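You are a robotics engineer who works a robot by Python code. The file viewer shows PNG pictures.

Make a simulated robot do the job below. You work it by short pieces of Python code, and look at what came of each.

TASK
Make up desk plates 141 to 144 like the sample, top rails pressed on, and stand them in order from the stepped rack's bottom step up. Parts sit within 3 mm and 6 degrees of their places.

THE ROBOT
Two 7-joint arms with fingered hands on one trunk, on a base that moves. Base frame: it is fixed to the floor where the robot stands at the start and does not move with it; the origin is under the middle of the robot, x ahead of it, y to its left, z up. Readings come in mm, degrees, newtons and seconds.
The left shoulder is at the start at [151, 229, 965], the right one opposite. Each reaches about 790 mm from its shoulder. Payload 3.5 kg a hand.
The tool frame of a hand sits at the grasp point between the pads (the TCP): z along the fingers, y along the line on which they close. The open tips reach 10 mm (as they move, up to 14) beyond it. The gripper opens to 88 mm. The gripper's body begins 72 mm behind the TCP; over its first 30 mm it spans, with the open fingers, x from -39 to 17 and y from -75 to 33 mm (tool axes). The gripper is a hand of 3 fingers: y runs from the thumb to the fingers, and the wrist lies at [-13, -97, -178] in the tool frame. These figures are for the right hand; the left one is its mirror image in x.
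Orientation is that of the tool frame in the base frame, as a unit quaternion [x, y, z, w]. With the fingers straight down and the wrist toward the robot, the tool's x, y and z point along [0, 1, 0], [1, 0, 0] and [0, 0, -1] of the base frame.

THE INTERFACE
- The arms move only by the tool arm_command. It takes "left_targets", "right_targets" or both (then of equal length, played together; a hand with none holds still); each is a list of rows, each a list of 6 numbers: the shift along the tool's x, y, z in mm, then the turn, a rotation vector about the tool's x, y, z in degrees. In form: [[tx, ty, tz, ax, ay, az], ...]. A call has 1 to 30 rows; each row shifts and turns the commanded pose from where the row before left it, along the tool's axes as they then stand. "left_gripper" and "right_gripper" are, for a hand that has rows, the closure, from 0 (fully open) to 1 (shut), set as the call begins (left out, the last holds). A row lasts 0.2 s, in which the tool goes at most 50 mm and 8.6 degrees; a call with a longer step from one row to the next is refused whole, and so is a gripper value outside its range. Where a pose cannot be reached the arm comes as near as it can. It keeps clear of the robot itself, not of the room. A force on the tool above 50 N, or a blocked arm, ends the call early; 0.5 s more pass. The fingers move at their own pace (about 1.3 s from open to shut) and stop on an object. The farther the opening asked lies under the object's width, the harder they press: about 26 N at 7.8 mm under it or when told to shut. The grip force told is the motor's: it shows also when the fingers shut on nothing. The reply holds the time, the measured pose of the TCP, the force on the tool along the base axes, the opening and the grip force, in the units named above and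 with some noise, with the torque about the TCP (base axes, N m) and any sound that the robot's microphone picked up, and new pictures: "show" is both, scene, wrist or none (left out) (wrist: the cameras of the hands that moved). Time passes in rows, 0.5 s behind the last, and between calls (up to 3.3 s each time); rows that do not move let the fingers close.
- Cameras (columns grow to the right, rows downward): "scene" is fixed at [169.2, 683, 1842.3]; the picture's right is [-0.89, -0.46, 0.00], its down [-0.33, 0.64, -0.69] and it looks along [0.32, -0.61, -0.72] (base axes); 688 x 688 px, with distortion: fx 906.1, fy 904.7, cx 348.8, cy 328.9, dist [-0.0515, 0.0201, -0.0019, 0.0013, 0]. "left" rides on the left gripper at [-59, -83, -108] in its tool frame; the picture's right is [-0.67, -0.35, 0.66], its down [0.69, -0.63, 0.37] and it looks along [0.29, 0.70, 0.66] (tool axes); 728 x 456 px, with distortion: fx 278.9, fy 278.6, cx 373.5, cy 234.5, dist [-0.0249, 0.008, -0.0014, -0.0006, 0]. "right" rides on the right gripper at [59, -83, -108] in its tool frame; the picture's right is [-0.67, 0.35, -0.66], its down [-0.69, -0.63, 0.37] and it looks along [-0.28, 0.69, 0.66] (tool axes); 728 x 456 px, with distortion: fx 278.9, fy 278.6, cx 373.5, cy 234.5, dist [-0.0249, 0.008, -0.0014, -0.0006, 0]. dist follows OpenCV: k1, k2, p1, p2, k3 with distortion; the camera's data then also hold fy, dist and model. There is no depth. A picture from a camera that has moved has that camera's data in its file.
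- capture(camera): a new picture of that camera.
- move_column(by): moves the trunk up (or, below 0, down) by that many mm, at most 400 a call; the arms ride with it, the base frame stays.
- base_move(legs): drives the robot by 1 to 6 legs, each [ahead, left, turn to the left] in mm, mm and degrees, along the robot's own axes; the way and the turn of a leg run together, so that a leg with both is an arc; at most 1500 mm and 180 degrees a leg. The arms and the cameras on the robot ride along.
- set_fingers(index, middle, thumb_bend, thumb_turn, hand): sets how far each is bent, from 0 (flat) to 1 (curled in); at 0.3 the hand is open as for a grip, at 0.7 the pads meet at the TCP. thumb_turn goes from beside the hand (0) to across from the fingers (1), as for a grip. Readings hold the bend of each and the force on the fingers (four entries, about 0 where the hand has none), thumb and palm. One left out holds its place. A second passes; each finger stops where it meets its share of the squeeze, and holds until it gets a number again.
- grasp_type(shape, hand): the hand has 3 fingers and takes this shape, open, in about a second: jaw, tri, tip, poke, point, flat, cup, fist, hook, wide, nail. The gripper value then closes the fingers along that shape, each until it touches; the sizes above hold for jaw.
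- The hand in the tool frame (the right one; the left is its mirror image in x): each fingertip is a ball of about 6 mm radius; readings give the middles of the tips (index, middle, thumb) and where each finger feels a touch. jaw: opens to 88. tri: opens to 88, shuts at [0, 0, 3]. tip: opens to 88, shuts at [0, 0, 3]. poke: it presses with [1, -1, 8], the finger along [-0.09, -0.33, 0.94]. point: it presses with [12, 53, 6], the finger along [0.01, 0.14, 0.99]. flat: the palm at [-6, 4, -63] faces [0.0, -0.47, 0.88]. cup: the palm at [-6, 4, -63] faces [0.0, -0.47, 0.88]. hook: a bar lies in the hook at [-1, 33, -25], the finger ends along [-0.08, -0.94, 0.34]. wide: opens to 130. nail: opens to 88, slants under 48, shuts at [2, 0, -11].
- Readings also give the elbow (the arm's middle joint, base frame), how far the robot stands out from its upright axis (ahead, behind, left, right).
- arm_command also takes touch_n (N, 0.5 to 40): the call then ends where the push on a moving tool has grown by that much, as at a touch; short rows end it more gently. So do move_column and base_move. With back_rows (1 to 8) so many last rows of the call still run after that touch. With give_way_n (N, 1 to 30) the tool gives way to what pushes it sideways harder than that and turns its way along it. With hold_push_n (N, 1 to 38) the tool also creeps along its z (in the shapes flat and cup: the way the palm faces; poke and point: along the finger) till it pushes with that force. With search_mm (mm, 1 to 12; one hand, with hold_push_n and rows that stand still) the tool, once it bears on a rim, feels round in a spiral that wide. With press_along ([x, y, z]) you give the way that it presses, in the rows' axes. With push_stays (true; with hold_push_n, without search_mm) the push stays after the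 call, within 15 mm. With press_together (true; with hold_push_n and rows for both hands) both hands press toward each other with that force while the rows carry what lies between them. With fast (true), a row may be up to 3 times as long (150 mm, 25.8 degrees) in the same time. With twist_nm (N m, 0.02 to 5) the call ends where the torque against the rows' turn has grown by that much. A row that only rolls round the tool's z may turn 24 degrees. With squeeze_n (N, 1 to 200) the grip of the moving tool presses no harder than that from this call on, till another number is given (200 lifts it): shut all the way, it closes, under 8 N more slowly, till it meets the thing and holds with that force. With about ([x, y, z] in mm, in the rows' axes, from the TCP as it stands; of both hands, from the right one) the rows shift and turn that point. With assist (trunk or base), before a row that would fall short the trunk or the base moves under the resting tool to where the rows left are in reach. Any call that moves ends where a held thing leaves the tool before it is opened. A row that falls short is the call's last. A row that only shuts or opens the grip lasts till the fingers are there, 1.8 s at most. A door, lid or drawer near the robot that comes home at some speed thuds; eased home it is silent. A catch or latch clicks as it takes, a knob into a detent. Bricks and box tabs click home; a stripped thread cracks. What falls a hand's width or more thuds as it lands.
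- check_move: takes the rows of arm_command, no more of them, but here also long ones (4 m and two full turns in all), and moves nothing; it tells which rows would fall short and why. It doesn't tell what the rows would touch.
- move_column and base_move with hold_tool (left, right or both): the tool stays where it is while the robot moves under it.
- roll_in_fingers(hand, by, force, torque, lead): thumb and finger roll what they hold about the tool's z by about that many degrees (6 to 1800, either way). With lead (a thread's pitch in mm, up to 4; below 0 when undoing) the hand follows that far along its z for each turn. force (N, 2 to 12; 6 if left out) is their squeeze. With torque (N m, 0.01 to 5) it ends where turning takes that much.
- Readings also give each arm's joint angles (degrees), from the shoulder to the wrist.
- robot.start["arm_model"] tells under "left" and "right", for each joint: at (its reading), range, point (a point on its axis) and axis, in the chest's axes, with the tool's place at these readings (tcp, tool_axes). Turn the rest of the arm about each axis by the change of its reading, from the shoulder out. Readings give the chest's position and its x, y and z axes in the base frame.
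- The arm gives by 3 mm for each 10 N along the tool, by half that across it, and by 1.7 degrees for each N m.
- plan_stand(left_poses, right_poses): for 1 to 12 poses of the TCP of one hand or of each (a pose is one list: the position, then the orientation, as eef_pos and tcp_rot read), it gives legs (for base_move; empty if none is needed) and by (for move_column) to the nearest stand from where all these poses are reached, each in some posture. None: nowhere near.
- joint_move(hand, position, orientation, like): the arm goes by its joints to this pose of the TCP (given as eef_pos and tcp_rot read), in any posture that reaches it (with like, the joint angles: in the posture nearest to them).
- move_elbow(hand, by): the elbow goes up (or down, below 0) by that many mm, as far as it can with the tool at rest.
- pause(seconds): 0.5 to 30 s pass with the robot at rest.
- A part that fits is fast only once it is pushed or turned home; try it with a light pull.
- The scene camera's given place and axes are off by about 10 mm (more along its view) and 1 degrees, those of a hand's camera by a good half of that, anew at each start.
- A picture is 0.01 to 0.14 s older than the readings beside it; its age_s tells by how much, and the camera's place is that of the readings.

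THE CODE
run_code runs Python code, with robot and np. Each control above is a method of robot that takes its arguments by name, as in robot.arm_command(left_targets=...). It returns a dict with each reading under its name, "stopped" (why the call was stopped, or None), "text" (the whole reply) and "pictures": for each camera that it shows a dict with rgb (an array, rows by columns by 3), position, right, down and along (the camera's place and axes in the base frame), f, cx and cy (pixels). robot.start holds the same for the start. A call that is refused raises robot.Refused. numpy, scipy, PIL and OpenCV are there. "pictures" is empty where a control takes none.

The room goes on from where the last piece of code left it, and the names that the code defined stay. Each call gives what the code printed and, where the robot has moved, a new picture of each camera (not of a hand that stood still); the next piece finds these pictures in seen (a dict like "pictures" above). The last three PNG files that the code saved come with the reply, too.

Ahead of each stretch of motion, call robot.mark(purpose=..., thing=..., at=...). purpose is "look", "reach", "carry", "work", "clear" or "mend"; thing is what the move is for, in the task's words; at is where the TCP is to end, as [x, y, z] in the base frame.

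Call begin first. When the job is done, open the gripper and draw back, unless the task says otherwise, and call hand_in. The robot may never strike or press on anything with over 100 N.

Request:
begin()

```text
The code runs in /workdir/runs/start0.
clock: 0.0
left_eef_pos: [464.5, -35.7, 1177.5]
left_tcp_rot: [0.707, 0.708, -0.001, -0.001]
left_force: [0.0, -0.4, 0.3]
left_wrist_torque: [-0.03, 0.01, -0.05]
left_finger_gap: 87.4
left_grip_force: 0.1
left_shape: jaw
left_bend: [0.3, 0.3, 0.3, 0.97]
left_finger forces: [0.0, 0.0, 0.0, 0.0, 0.0, 0.0]
left_fingertips: [[-5.3, 49.1, 2.1], [9.5, 50.2, 2.8], [0.2, -49.2, 0.7]]
left_joint angles: [170.0, 39.1, -78.7, 71.0, 154.3, -133.1, 118.6]
left_elbow: [316.1, 224.9, 1220.9]
right_eef_pos: [397.4, -413.9, 1104.5]
right_tcp_rot: [0.707, 0.707, 0.001, 0.0]
right_force: [-0.4, -0.3, -0.1]
right_wrist_torque: [0.01, 0.02, -0.03]
right_finger_gap: 87.8
right_grip_force: 0.1
right_shape: jaw
right_bend: [0.3, 0.3, 0.3, 0.97]
right_finger forces: [0.0, 0.0, 0.0, 0.0, 0.0, 0.1]
right_fingertips: [[4.4, 48.4, 2.3], [-9.3, 50.7, 3.1], [-0.2, -50.2, 1.4]]
right_joint angles: [78.4, 145.6, -22.3, 100.9, 164.2, -98.8, 39.5]
right_elbow: [53.3, -446.5, 1132.4]
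trunk travel left (down, up): [-50.0, 405.0]
robot x, y, heading: [0.7, 1.1, 0.0]
stands out: [529.0, 247.0, 293.0, 521.0]
chest position: [98.1, -2.4, 948.6]
chest axes: [[0.9084, 0.0006, -0.4181], [0.0, 1.0, 0.0015], [0.4181, -0.0013, 0.9084]]
at 0 s; pictures: scene, right, left
```

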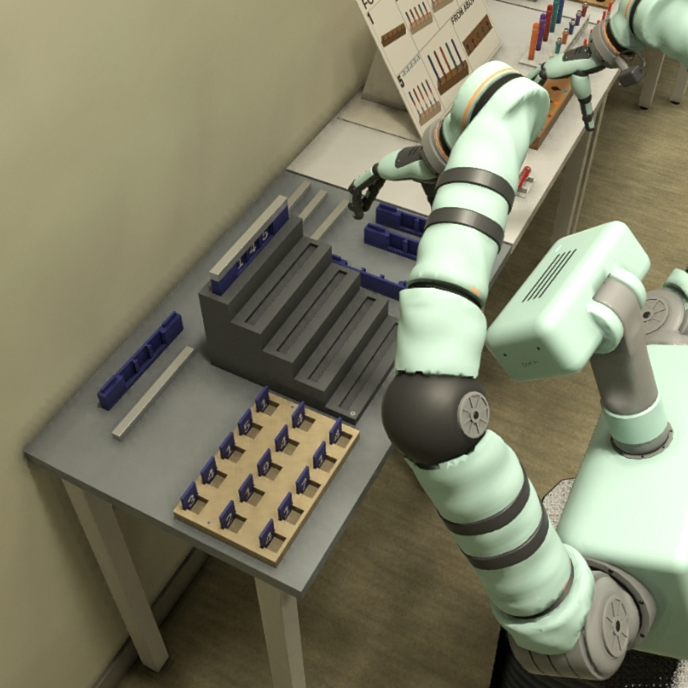

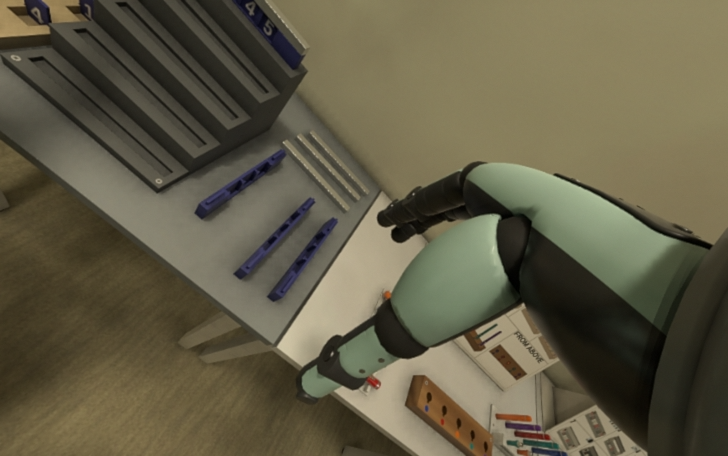

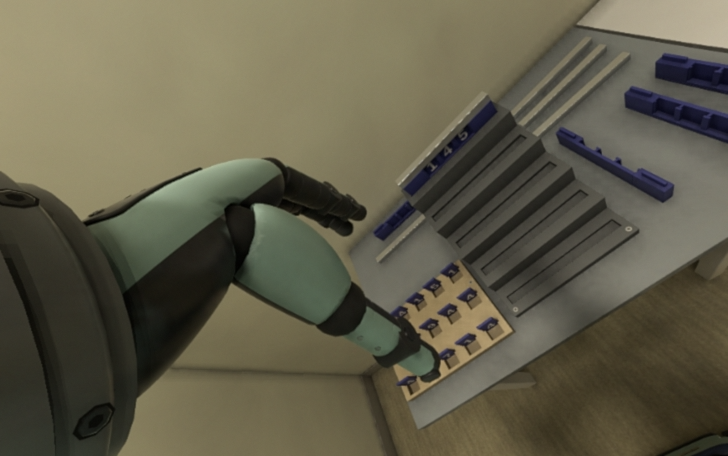

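```python
import numpy as np, cv2, pickle
from PIL import Image
print(robot.start.keys())
P0=robot.start['pictures']
for k,v in P0.items():
    print(k,{a:(b if a!='rgb' else b.shape) for a,b in v.items()})
print(robot.start['arm_model'])
print([m for m in dir(robot) if not m.startswith('_')])
def crop(p,box,s,name):
    im=p['rgb'] if isinstance(p,dict) else p
    x0,y0,x1,y1=box
    c=cv2.resize(np.ascontiguousarray(im[y0:y1,x0:x1]),None,fx=s,fy=s,interpolation=cv2.INTER_CUBIC)
    Image.fromarray(c).save(name)
crop(P0['scene'],(160,370,380,580),5,'a.png')
crop(P0['scene'],(180,170,440,430),4,'b.png')
crop(P0['scene'],(80,290,230,450),6,'c.png')
```

```text
dict_keys(['stopped', 'text', 'clock', 'left_eef_pos', 'left_tcp_rot', 'left_force', 'left_wrist_torque', 'left_finger_gap', 'left_grip_force', 'left_shape', 'left_bend', 'left_finger forces', 'left_fingertips', 'left_joint angles', 'left_elbow', 'right_eef_pos', 'right_tcp_rot', 'right_force', 'right_wrist_torque', 'right_finger_gap', 'right_grip_force', 'right_shape', 'right_bend', 'right_finger forces', 'right_fingertips', 'right_joint angles', 'right_elbow', 'trunk travel left (down, up)', 'robot x, y, heading', 'stands out', 'chest position', 'chest axes', 'pictures', 'arm_model'])
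scene {'position': array([ 169.2,  683. , 1842.3]), 'right': array([-0.8884, -0.4591,  0.    ]), 'down': array([-0.3326,  0.6435, -0.6894]), 'along': array([ 0.3165, -0.6124, -0.7244]), 'f': 906.1, 'cx': 348.8, 'cy': 328.9, 'fy': 904.7, 'dist': array([-0.0515,  0.0201, -0.0019,  0.0013,  0.    ]), 'model': 'radial', 'age_s': 0.082, 'rgb': (688, 688, 3)}
right {'position': array([ 314.4, -354.2, 1211.9]), 'right': array([ 0.348 , -0.6701,  0.6556]), 'down': array([-0.6301, -0.685 , -0.3657]), 'along': array([ 0.6942, -0.2858, -0.6606]), 'f': 278.9, 'cx': 373.5, 'cy': 234.5, 'fy': 278.6, 'dist': array([-0.0249,  0.008 , -0.0014, -0.0006,  0.    ]), 'model': 'radial', 'age_s': 0.046, 'rgb': (456, 728, 3)}
left {'position': array([ 380.6,  -95.1, 1286. ]), 'right': array([-0.349 , -0.6697, -0.6555]), 'down': array([-0.6305,  0.6853, -0.3646]), 'along': array([ 0.6934,  0.2861, -0.6613]), 'f': 278.9, 'cx': 373.5, 'cy': 234.5, 'fy': 278.6, 'dist': array([-0.0249,  0.008 , -0.0014, -0.0006,  0.    ]), 'model': 'radial', 'age_s': 0.019, 'rgb': (456, 728, 3)}
{'left': {'at': [170.05, 39.09, -78.74, 70.99, 154.34, -133.08, 118.6], 'range': [[-66.0, 170.0], [-23.0, 147.0], [-147.0, 147.0], [2.0, 144.0], [-164.0, 164.0], [-164.0, 164.0], [-172.0, 172.0]], 'point': [[36.1, 174.4, -0.2], [39.5, 230.1, 37.5], [53.6, 238.0, 126.4], [82.9, 228.0, 336.9], [81.8, 157.1, 401.4], [67.8, -18.5, 483.6], [116.3, -18.6, 457.7]], 'axis': [[0.0005, -0.9557, -0.2942], [-0.9856, -0.0503, 0.1614], [-0.1566, -0.0875, -0.9838], [0.9791, -0.145, -0.143], [0.072, 0.9033, -0.423], [-0.7996, 0.4135, -0.4355], [-0.8818, 0.0011, 0.4716]], 'slides': [False, False, False, False, False, False, False], 'tcp': [230.5, -31.5, 363.1], 'tool_axes': [[0.0, 1.0, -0.0023], [0.9073, 0.0009, 0.4204], [0.4204, -0.0021, -0.9073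]]}, 'right': {'at': [78.41, 145.56, -22.3, 100.87, 164.24, -98.77, 39.54], 'range': [[-66.0, 170.0], [-23.0, 147.0], [-147.0, 147.0], [2.0, 144.0], [-164.0, 164.0], [-164.0, 164.0], [-172.0, 172.0]], 'point': [[35.9, -171.6, 0.3], [55.3, -234.3, 15.6], [0.2, -298.6, 47.2], [-114.6, -447.8, 146.3], [-76.2, -453.2, 234.0], [36.6, -422.1, 389.2], [85.1, -422.2, 363.3]], 'axis': [[-0.0017, -0.9549, 0.2968], [-0.1975, -0.2906, -0.9362], [-0.6099, -0.7113, 0.3495], [-0.6351, 0.7024, 0.3213], [0.5805, 0.1597, 0.7984], [0.6998, -0.6686, 0.2513], [0.8822, -0.0018, -0.471]], 'slides': [False, False, False, False, False, False, False], 'tcp': [199.4, -409.8, 268.7], 'tool_axes': [[0.0015, 1.0, -0.0009], [0.907, -0.001, 0.4211], [0.4211, -0.0014, -0.907]]}}
['Refused', 'start']
at 0 s; pictures: a.png, b.png, c.png
```

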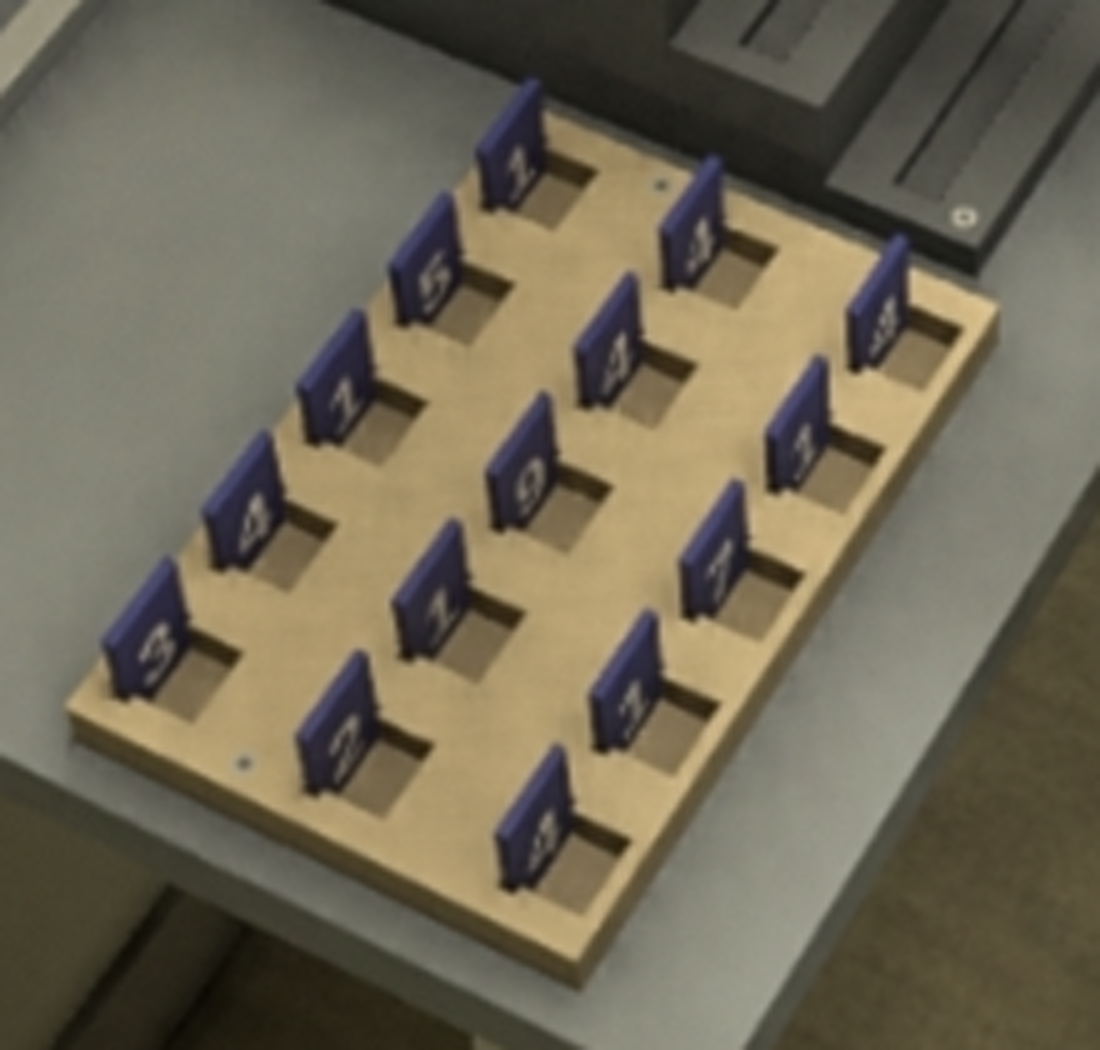

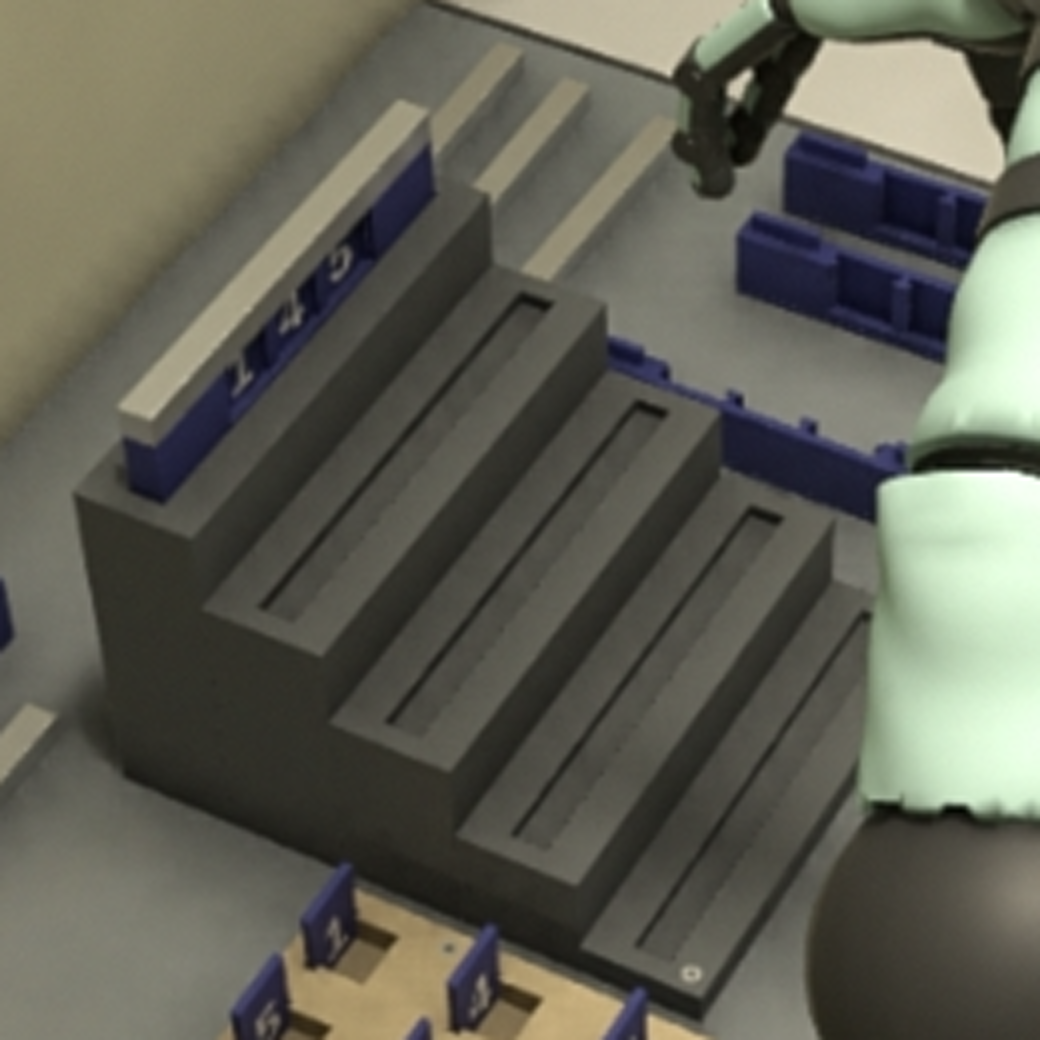

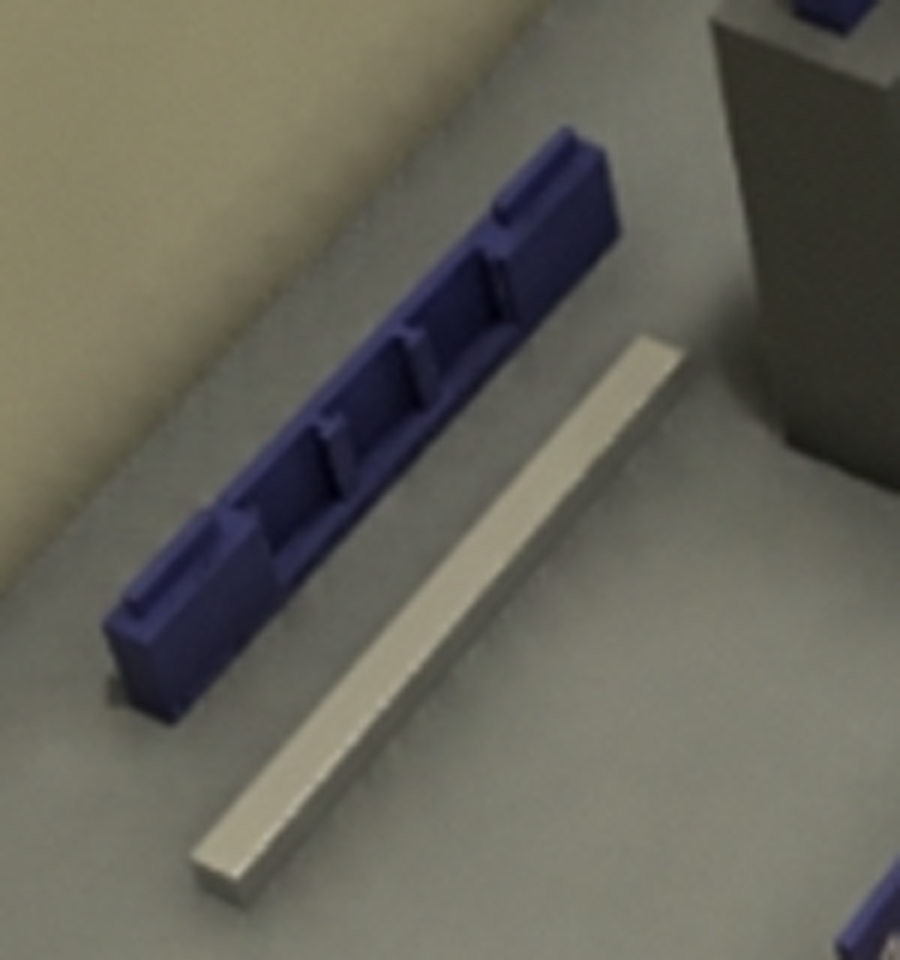

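```python
crop(P0['left'],(370,20,728,260),4,'a.png')
crop(P0['right'],(170,110,400,320),5,'b.png')
crop(P0['left'],(370,70,540,230),7,'c.png')
```

```text
at 0 s; pictures: a.png, b.png, c.png
```

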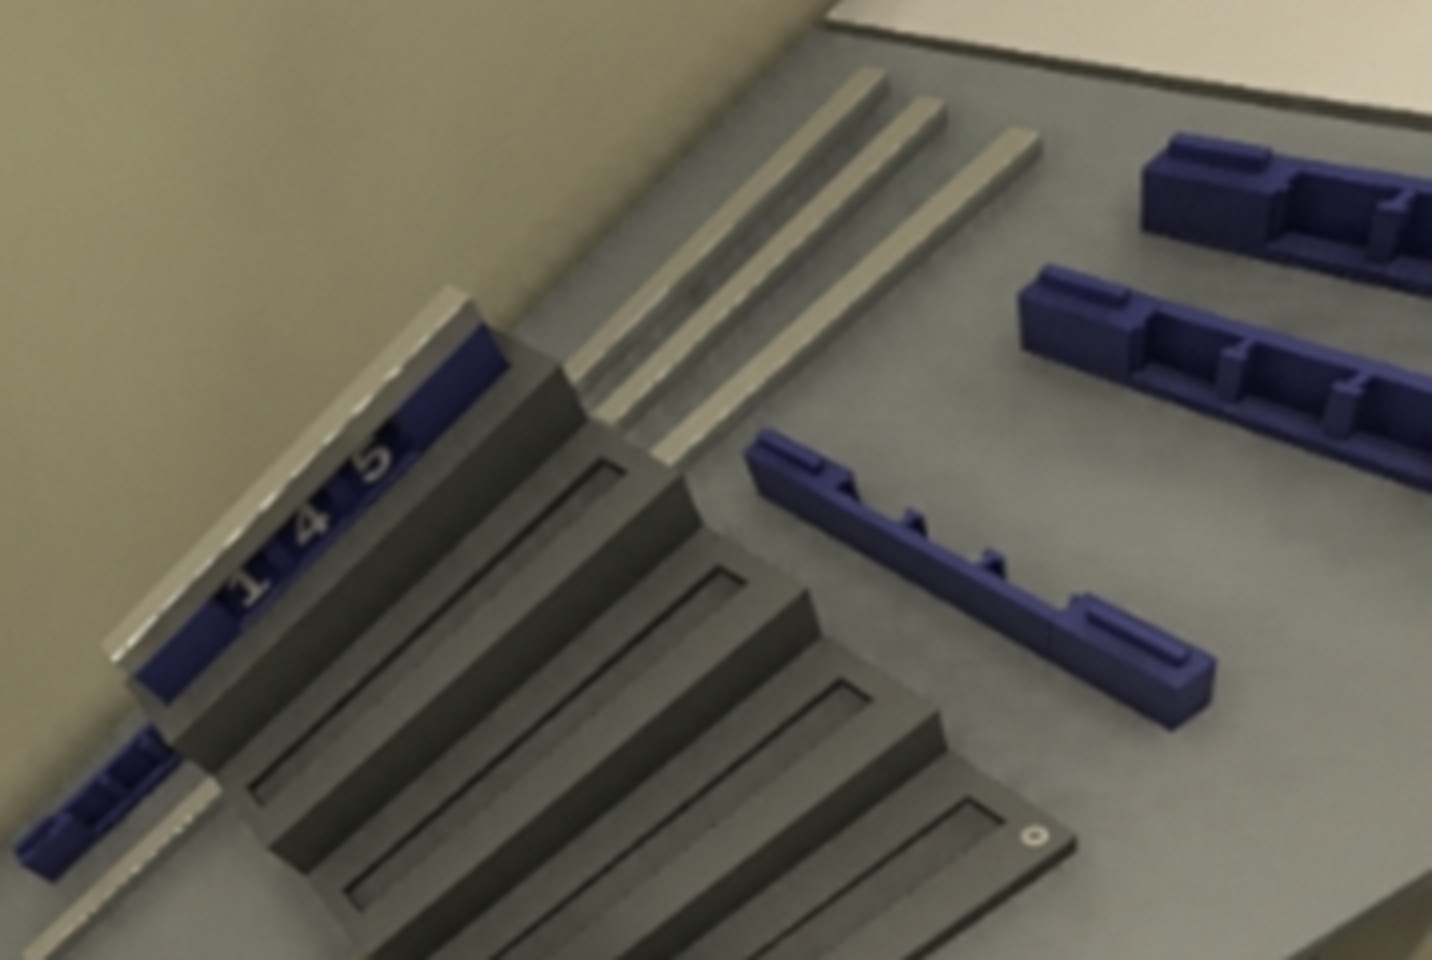

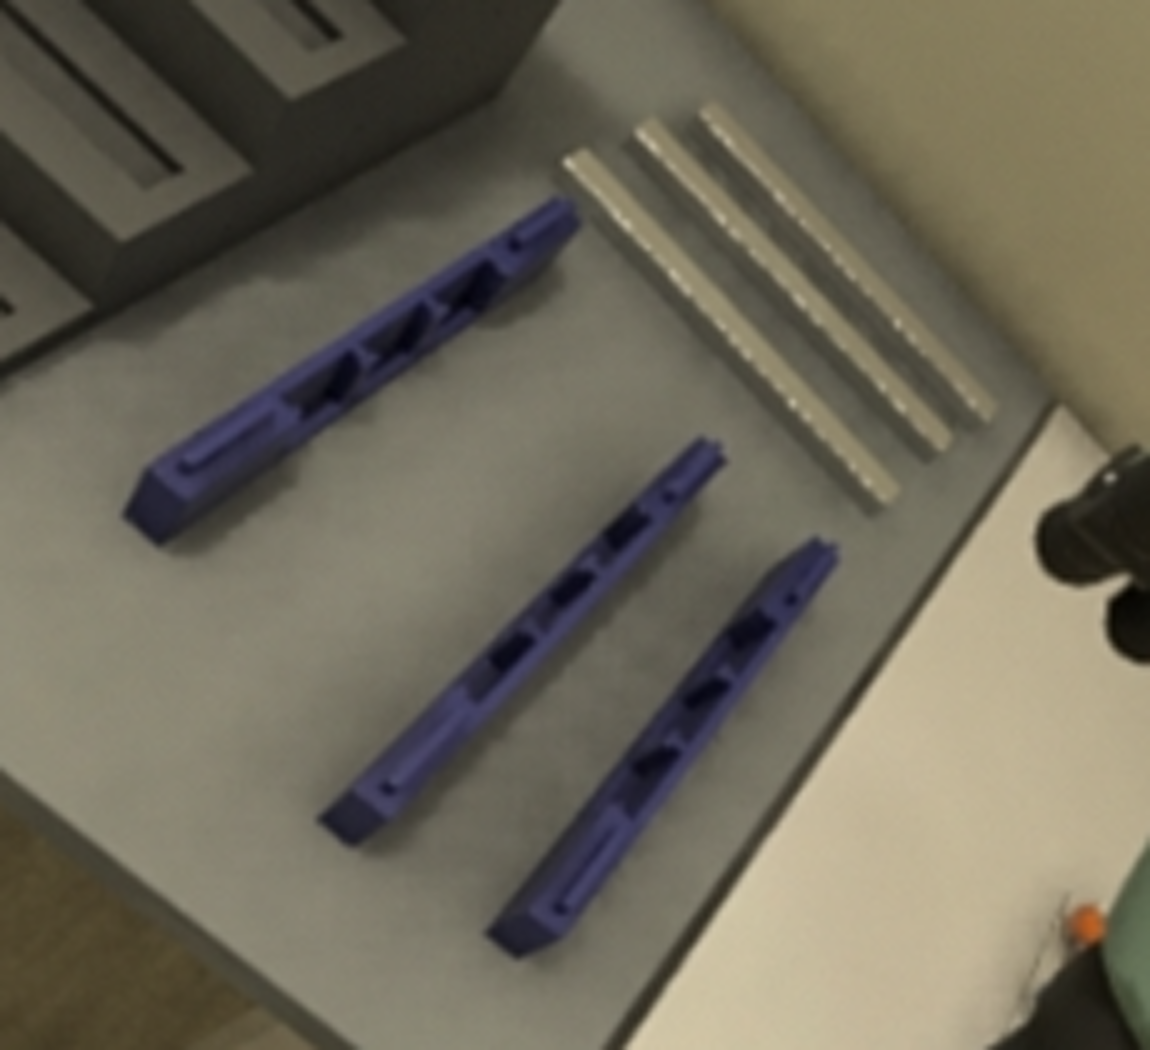

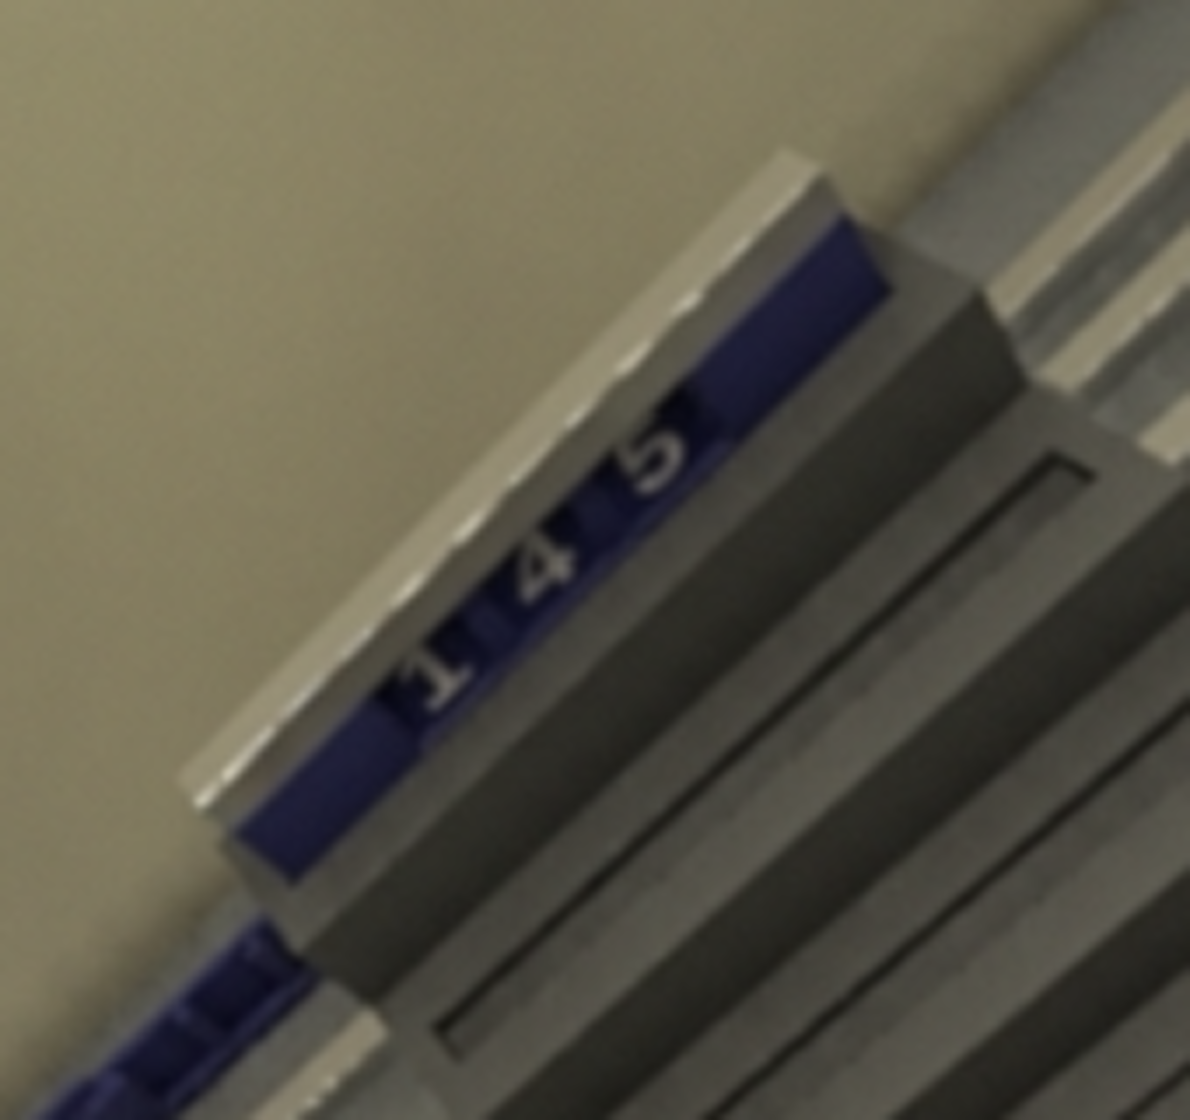

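```python
from scipy.spatial.transform import Rotation as Rot
from scipy.optimize import least_squares
np.set_printoptions(precision=2,suppress=True,linewidth=160)
r=robot.capture(camera='left')
print(r.keys()); print(r['text'])
def avg(cam,n=6):
    rs=[robot.capture(camera=cam) for i in range(n)]
    ps=[r['pictures'][cam] for r in rs]
    p=dict(ps[-1]); 
    p['rgb']=np.clip(np.mean([q['rgb'].astype(float) for q in ps],0)+.5,0,255).astype(np.uint8)
    for k in ['position','right','down','along']:
        p[k]=np.mean([q[k] for q in ps],0)
    p['all']=[q['position'] for q in ps]
    p['cam']=cam
    return p
A0={c:avg(c,8) for c in ['scene','left','right']}
for c in A0: print(c,A0[c]['position'],np.std(A0[c]['all'],0))
crop(A0['scene'],(160,370,380,580),5,'a.png')
crop(A0['left'],(370,240,540,420),6,'b.png')
crop(A0['right'],(0,0,330,200),4,'c.png')
```

```text
dict_keys(['stopped', 'text', 'taken', 'pictures'])
taken
scene [ 169.2  683.  1842.3] [0. 0. 0.]
left [ 380.6  -95.1 1286. ] [0. 0. 0.]
right [ 314.4 -354.2 1211.9] [0. 0. 0.]
at 0 s; pictures: a.png, b.png, c.png
```

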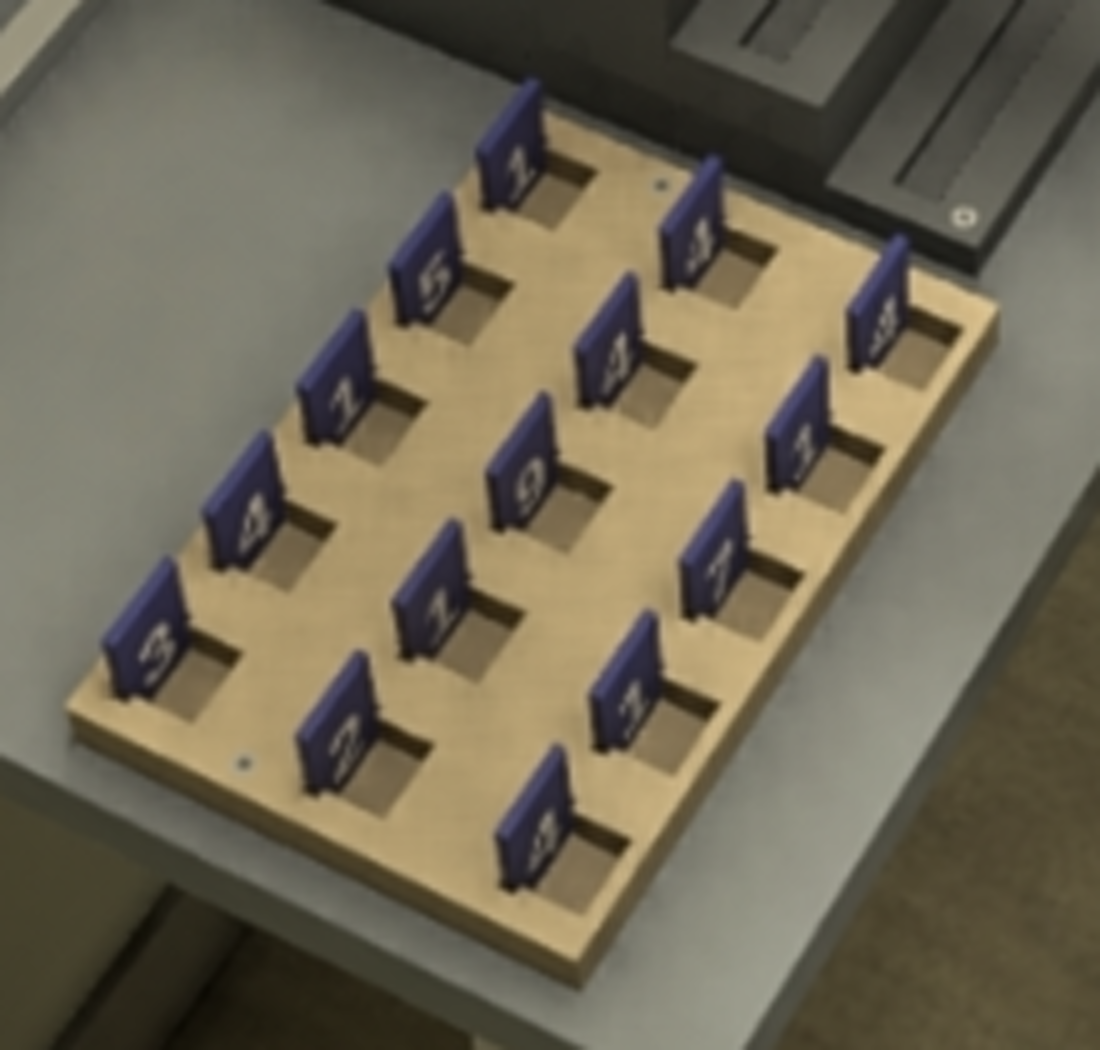

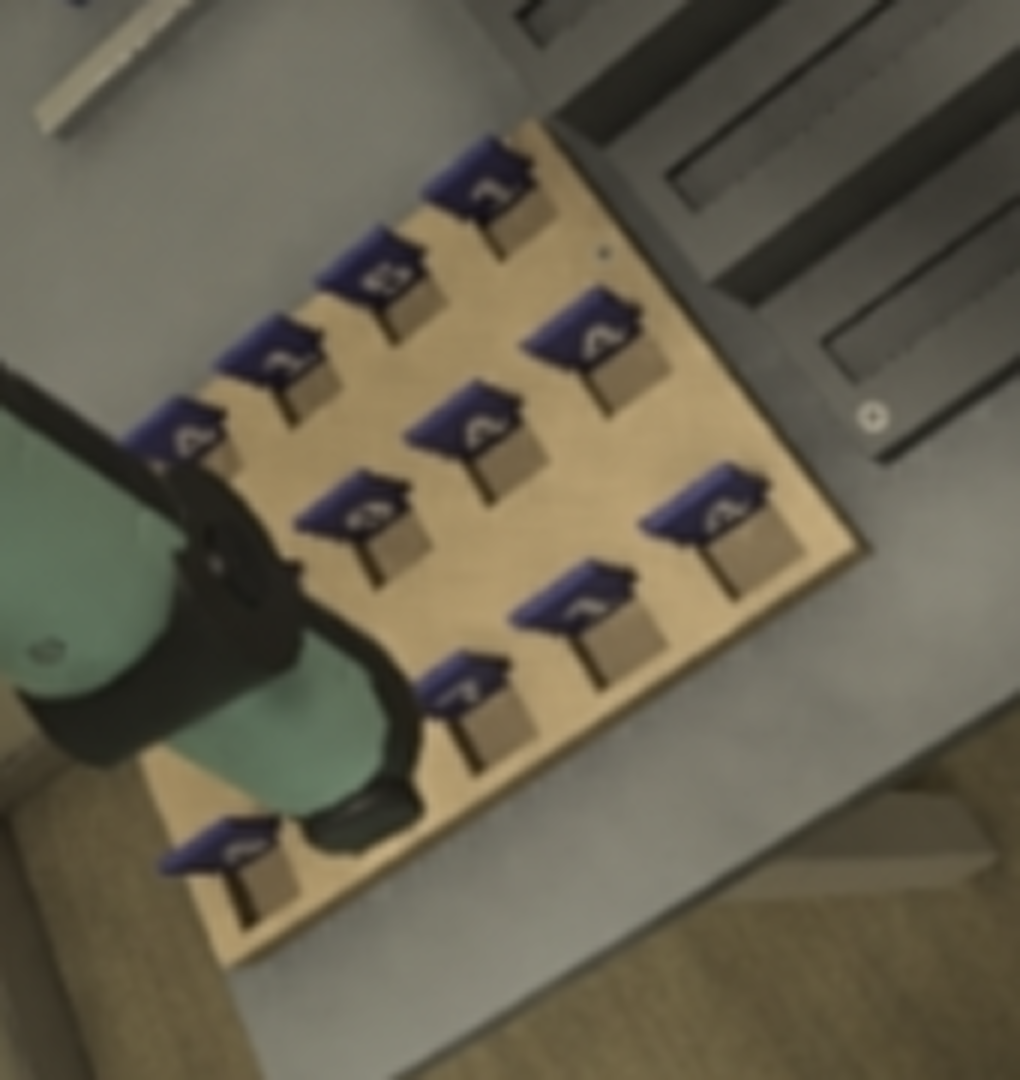

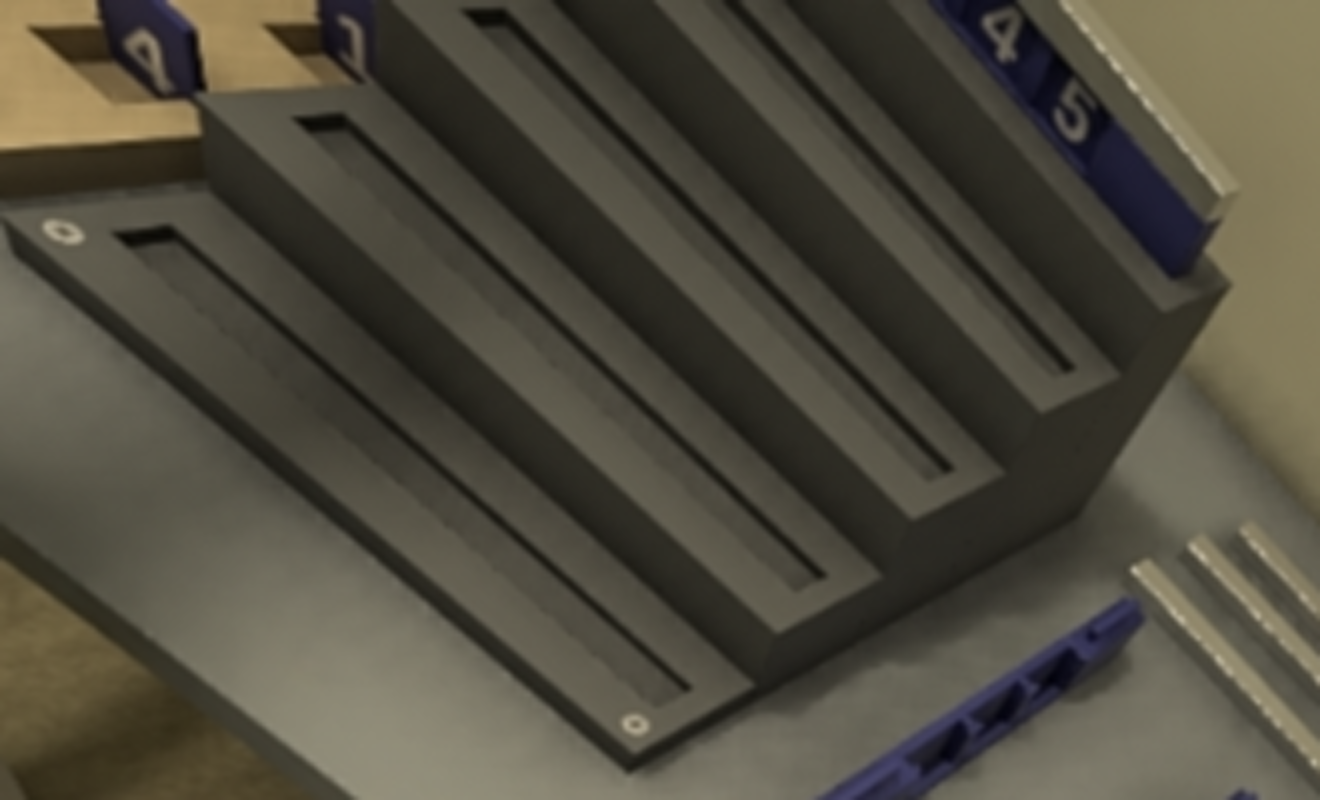

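```python
def cam_of(p,corr=None):
    R=np.array([p['right'],p['down'],p['along']]).T
    U,S,Vt=np.linalg.svd(R); R=U@Vt
    t=np.array(p['position'],float)
    if corr is not None:
        t=t+R@corr[:3]; R=R@Rot.from_rotvec(np.radians(corr[3:6])).as_matrix()
    return R,t
def proj(p,X,corr=None):
    if corr is None: corr=CORR.get(p.get('cam'))
    R,t=cam_of(p,corr)
    Y=(np.atleast_2d(X)-t)@R
    x=Y[:,0]/Y[:,2]; y=Y[:,1]/Y[:,2]
    k1,k2,p1,p2,k3=p['dist']; r2=x*x+y*y; d=1+k1*r2+k2*r2*r2+k3*r2**3
    xd=x*d+2*p1*x*y+p2*(r2+2*x*x); yd=y*d+p1*(r2+2*y*y)+2*p2*x*y
    o=np.stack([p['f']*xd+p['cx'],p['fy']*yd+p['cy']],1)
    return o[0] if np.ndim(X)==1 else o
def ray(p,uv,corr=None):
    if corr is None: corr=CORR.get(p.get('cam'))
    R,t=cam_of(p,corr)
    K=np.array([[p['f'],0,p['cx']],[0,p['fy'],p['cy']],[0,0,1]])
    n=cv2.undistortPointsIter(np.array([[uv]],float),K,np.array(p['dist']),None,None,(3,50,1e-9))[0,0]
    d=R@np.array([n[0],n[1],1]); return t,d/np.linalg.norm(d)
def onz(p,uv,z):
    t,d=ray(p,uv); return t+d*(z-t[2])/d[2]
def tri(obs):
    A=np.zeros((3,3));b=np.zeros(3)
    for p,uv in obs:
        t,d=ray(p,uv); M=np.eye(3)-np.outer(d,d); A+=M;b+=M@t
    X=np.linalg.solve(A,b)
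    return X,[float(np.linalg.norm(proj(p,X)-uv)) for p,uv in obs]
CORR={}
def cc(x0,y0,s): return lambda u,v: np.array([(u+.5)/s-.5+x0,(v+.5)/s-.5+y0])
sb=cc(180,170,4); sa=cc(160,370,5); sc=cc(80,290,6); la=cc(370,20,4); lb=cc(370,240,6); rc=cc(0,0,4); rb=cc(170,110,5)
S,L,Rr=A0['scene'],A0['left'],A0['right']
F={
's5fl':[(S,sb(190,537)),(L,la(172,748))],
's5fr':[(S,sb(489,197)),(L,la(559,366)),(Rr,rc(1167,312))],
's4bl':[(S,sb(204,608)),(L,la(216,778))],
's4fl':[(S,sb(321,655)),(L,la(270,848))],
's4fr':[(S,sb(606,304)),(L,la(683,476)),(Rr,rc(1043,412))],
's4br':[(S,sb(494,265)),(L,la(588,417)),(Rr,rc(1118,376))],
's3fr':[(S,sb(721,409)),(L,la(806,590)),(Rr,rc(913,520))],
's3br':[(S,sb(608,369)),(L,la(703,524)),(Rr,rc(1003,473))],
's2fr':[(S,sb(833,521)),(L,la(938,710)),(Rr,rc(779,634))],
's2br':[(S,sb(722,473)),(L,la(822,636)),(Rr,rc(882,575))],
's2fl':[(S,sb(577,885)),(L,lb(712,284)),(Rr,rc(199,97))],
's1fr':[(L,la(1077,840)),(Rr,rc(632,755))],
's1br':[(L,la(946,750)),(Rr,rc(753,684))],
'scrL':[(S,sa(964,216)),(L,lb(873,416)),(Rr,rc(62,232))],
'scrR':[(L,la(1035,835)),(Rr,rc(635,724))],
'trFR':[(S,sa(999,305)),(L,lb(862,545))],
'trFL':[(S,sa(581,961)),(L,lb(228,967))],
'trscrR':[(S,sa(661,186)),(L,lb(604,252))],
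'tabBR':[(S,sb(421,2)),(L,la(824,20)),(Rr,rb(1057,405))],
}
for k,o in F.items():
    X,e=tri(o); print(k,X,np.round(e,1))
```

```text
s5fl [729.37 -36.92 942.25] [5. 4.]
s5fr [ 715.22 -235.2   949.45] [9.  4.1 7.6]
s4bl [728.51 -37.86 907.57] [4.1 3.2]
s4fl [678.15 -36.78 908.6 ] [4.4 3.7]
s4fr [ 662.97 -233.87  917.34] [9.5 3.9 8.3]
s4br [ 713.   -234.69  916.92] [9.2 4.1 9.1]
s3fr [ 612.36 -232.59  885.7 ] [9.4 2.4 9.3]
s3br [ 662.03 -233.54  884.84] [9.3 3.2 9.2]
s2fr [ 563.2  -231.47  851.7 ] [8.1 1.7 9.3]
s2br [ 611.3  -232.18  853.47] [8.9 2.  9.2]
s2fl [568.17 -30.61 847.91] [ 7.2  2.4 12.7]
s1fr [ 508.34 -229.46  815.09] [4.7 5.1]
s1br [ 556.18 -230.54  818.42] [4.7 5.1]
scrL [526.45 -37.14 815.88] [ 6.6  2.3 14.1]
scrR [ 516.06 -222.83  818.18] [4.9 5.4]
trFR [509.91 -16.3  813.37] [2.7 2.8]
trFL [516.13 213.43 804.77] [0.5 0.4]
trscrR [617.19 -10.54 810.68] [2.8 2.4]
tabBR [ 911.73 -507.76  791.3 ] [8.9 5.3 5.8]
at 0 s; pictures: none, as the robot has not moved
```

```python
F['s5bl']=[(S,sb(77,494))]; F['s3bl']=[(S,sb(331,722))]; F['s3fl']=[(S,sb(447,771))]; F['s2bl']=[(S,sb(458,836))]; F['s1bl']=[(S,sb(582,945))]; F['s1fl']=[(S,sb(704,996))]
F['s5br']=[(Rr,rc(1229,285))]
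F['trBL']=[(S,sa(67,711))]; F['trBR']=[(L,lb(535,118))]
def rackpt(k,q):
    x,y,yaw,z1,dx,dz,w=q
    i=int(k[1])-1
    loc=np.array([dx*(i+(k[2]=='b')),w/2*(1 if k[3]=='l' else -1),0])
    return Rot.from_euler('z',yaw,degrees=True).apply(loc)+[x,y,z1+dz*i]
free=[k for k in F if not(k[0]=='s' and k[1].isdigit()) and len(F[k])>1]
def res(v):
    C={'scene':v[0:6],'left':v[6:12],'right':v[12:18]}; q=v[18:25]; X=dict(zip(free,v[25:].reshape(-1,3)))
    out=[]
    for k,o in F.items():
        if k in X: P=X[k]
        elif k[0]=='s' and k[1].isdigit(): P=rackpt(k,q)
        else: continue
        for p,uv in o: out+=list((proj(p,P,C[p['cam']])-uv)/0.5)
    out+=list(v[0:6]/[6,6,10,.6,.6,.6])+list(v[6:12]/[3,3,4,.4,.4,.4])+list(v[12:18]/[3,3,4,.4,.4,.4])
    out+=[(X['scrL'][2]-X['scrR'][2])/.3,(X['trFR'][2]-X['trFL'][2])/.3,(X['trFR'][2]-X['trscrR'][2])/.5]
    return np.array(out)
v0=np.r_[np.zeros(18),515,-130,-1,817,50,33,200,np.concatenate([tri(F[k])[0] for k in free])]
sol=least_squares(res,v0); v=sol.x
print(v[:18].reshape(3,6)); print(v[18:25]); print(dict(zip(free,v[25:].reshape(-1,3)))); print(np.sqrt(np.mean(sol.fun**2)))
print(np.sqrt(np.diag(np.linalg.inv(sol.jac.T@sol.jac)))[:25])
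CORR={'scene':v[0:6],'left':v[6:12],'right':v[12:18]}
```

```text
[[ 3.27  0.05  5.01 -0.91  0.09  1.03]
 [-2.14  2.56 -0.96 -0.76 -0.22  0.32]
 [ 1.91  0.66  4.05 -0.23  0.2   0.24]]
[ 517.45 -124.93   -1.48  798.06   49.8    35.18  205.85]
{'scrL': array([527.77, -28.97, 798.91]), 'scrR': array([ 522.74, -220.61,  798.94]), 'trFR': array([504.34,  -4.82, 799.91]), 'trFL': array([509.8 , 227.16, 799.94]), 'trscrR': array([611.52,   0.71, 799.99]), 'tabBR': array([ 907.76, -505.54,  778.85])}
0.8001791208265163
[4.62 3.93 8.53 0.16 0.21 0.23 2.41 2.25 2.74 0.23 0.22 0.18 2.38 2.62 2.86 0.29 0.2  0.21 3.28 2.47 0.24 5.05 0.44 0.38 1.69]
at 0 s; pictures: none, as the robot has not moved
```

```python
q=v[18:25]
def zon(p,uv,xy):
    t,d=ray(p,uv); s=np.dot(np.array(xy[:2])-t[:2],d[:2])/np.dot(d[:2],d[:2]); return t+s*d
print('table',zon(S,sb(125,772),rackpt('s5bl',q)),zon(S,sb(699,1018),rackpt('s1fl',q)),zon(Rr,rc(629,771),rackpt('s1fr',q)),zon(Rr,rc(1078,518),rackpt('s5br',q)), zon(S,sa(579,988),[509.8,227.2]))
ZT=786
print('holder0 bottom',[onz(S,sc(*u),ZT) for u in [(174,724),(622,235),(131,705)]])
b=onz(S,sc(174,724),ZT); print(zon(S,sc(152,643),b)); b=onz(S,sc(622,235),ZT); print(zon(S,sc(603,147),b))
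b=onz(S,sc(241,906),ZT); t=zon(S,sc(236,879),b); print('rail0',b,t,[onz(S,sc(*u),t[2]) for u in [(193,858),(236,879),(686,353),(643,335)]])
print('table corners',[onz(S,u,ZT) for u in [(24,452),(299,591),(510,247),(286,170)]])
print('holder1',[onz(L,la(*u),ZT) for u in [(1172,730),(1213,700),(759,494)]],[onz(Rr,rb(*u),ZT) for u in [(123,515),(159,547)]])
print('holder2',[onz(L,la(*u),ZT) for u in [(1022,348)]],[onz(Rr,rb(*u),ZT) for u in [(318,820),(354,847)]])
print('holder3',[onz(L,la(*u),ZT) for u in [(1144,229)]],[onz(Rr,rb(*u),ZT) for u in [(487,934),(519,959)]])
for a in [[(561,160),(585,148),(900,492),(878,506)],[(634,131),(655,118),(953,438),(935,451)],[(698,114),(716,102),(997,408),(982,419)]]:
    print('rail',[onz(Rr,rb(*u),t[2]) for u in a])
print('slot4',[onz(S,sb(*u),q[3]+3*q[5]) for u in [(259,607),(293,621),(554,302),(521,290)]])
print('slot1',[onz(Rr,rc(*u),q[3]) for u in [(114,232),(174,225),(692,688),(657,706)]])
print('tray',[onz(S,sa(*u),800) for u in [(67,711),(581,961),(999,305)]])
print('well',[onz(S,sa(*u),800) for u in [(583,913),(631,845),(573,817),(523,884),(511,892),(499,884)]])
# ortho view of the table
def ortho(p,z,xr,yr,s=2):
    xs=np.arange(xr[1],xr[0],-1/s); ys=np.arange(yr[1],yr[0],-1/s)
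    X,Y=np.meshgrid(xs,ys,indexing='ij')
    uv=proj(p,np.stack([X.ravel(),Y.ravel(),np.full(X.size,z)],1)).reshape(X.shape+(2,)).astype(np.float32)
    return cv2.remap(p['rgb'],uv[...,0],uv[...,1],cv2.INTER_CUBIC)
Image.fromarray(ortho(S,ZT,(440,940),(-540,280),1.6)).save('a.png')
Image.fromarray(ortho(Rr,ZT,(440,940),(-540,280),1.6)).save('b.png')
crop(S,(85,300,205,450),8,'c.png')
```

```text
table [769.61 -27.98 787.27] [521.26 -21.46 784.77] [ 514.87 -227.93  785.26] [ 763.91 -234.89  784.42] [510.73 227.91 786.05]
holder0 bottom [array([856.63, 116.23, 786.  ]), array([848.14, -69.65, 786.  ]), array([869.79, 116.17, 786.  ])]
[855.85 115.28 817.33]
[848.16 -69.64 819.82]
rail0 [809.02 153.69 786.  ] [808.44 152.99 796.41] [array([821.38, 152.54, 796.41]), array([808.44, 152.99, 796.41]), array([803.51, -34.8 , 796.41]), array([816.94, -35.13, 796.41])]
table corners [array([920.42, 231.25, 786.  ]), array([467.94, 243.47, 786.  ]), array([ 447.72, -477.33,  786.  ]), array([ 900.96, -498.45,  786.  ])]
holder1 [array([ 527.38, -276.33,  786.  ]), array([ 527.21, -290.72,  786.  ]), array([ 713.  , -282.78,  786.  ])] [array([ 526.54, -277.55,  786.  ]), array([ 526.02, -290.44,  786.  ])]
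holder2 [array([ 678.81, -378.47,  786.  ])] [array([ 492.07, -376.34,  786.  ]), array([ 492.38, -389.16,  786.  ])]
holder3 [array([ 682.45, -435.17,  786.  ])] [array([ 496.64, -436.27,  786.  ]), array([ 496.7 , -448.92,  786.  ])]
rail [array([ 752.07, -270.09,  796.41]), array([ 766.98, -271.61,  796.41]), array([ 757.14, -459.49,  796.41]), array([ 741.25, -455.18,  796.41])]
rail [array([ 795.97, -277.27,  796.41]), array([ 811.7 , -277.99,  796.41]), array([ 808.18, -465.18,  796.41]), array([ 792.71, -461.75,  796.41])]
rail [array([ 834.87, -287.06,  796.41]), array([ 850.11, -287.58,  796.41]), array([ 847.57, -474.62,  796.41]), array([ 833.33, -471.52,  796.41])]
slot4 [array([701.65, -36.24, 903.61]), array([687.31, -35.67, 903.61]), array([ 682.56, -224.19,  903.61]), array([ 697.24, -224.75,  903.61])]
slot1 [array([538.28, -30.57, 798.06]), array([552.93, -31.01, 798.06]), array([ 547.22, -219.22,  798.06]), array([ 533.34, -218.65,  798.06])]
tray [array([667.7 , 223.94, 800.  ]), array([509.46, 227.07, 800.  ]), array([504.73,  -4.25, 800.  ])]
well [array([515.71, 215.  , 800.  ]), array([514.26, 192.41, 800.  ]), array([531.75, 191.92, 800.  ]), array([533.62, 214.61, 800.  ]), array([535.23, 217.97, 800.  ]), array([539.15, 217.35, 800.  ])]
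at 0 s; pictures: a.png, b.png, c.png
```

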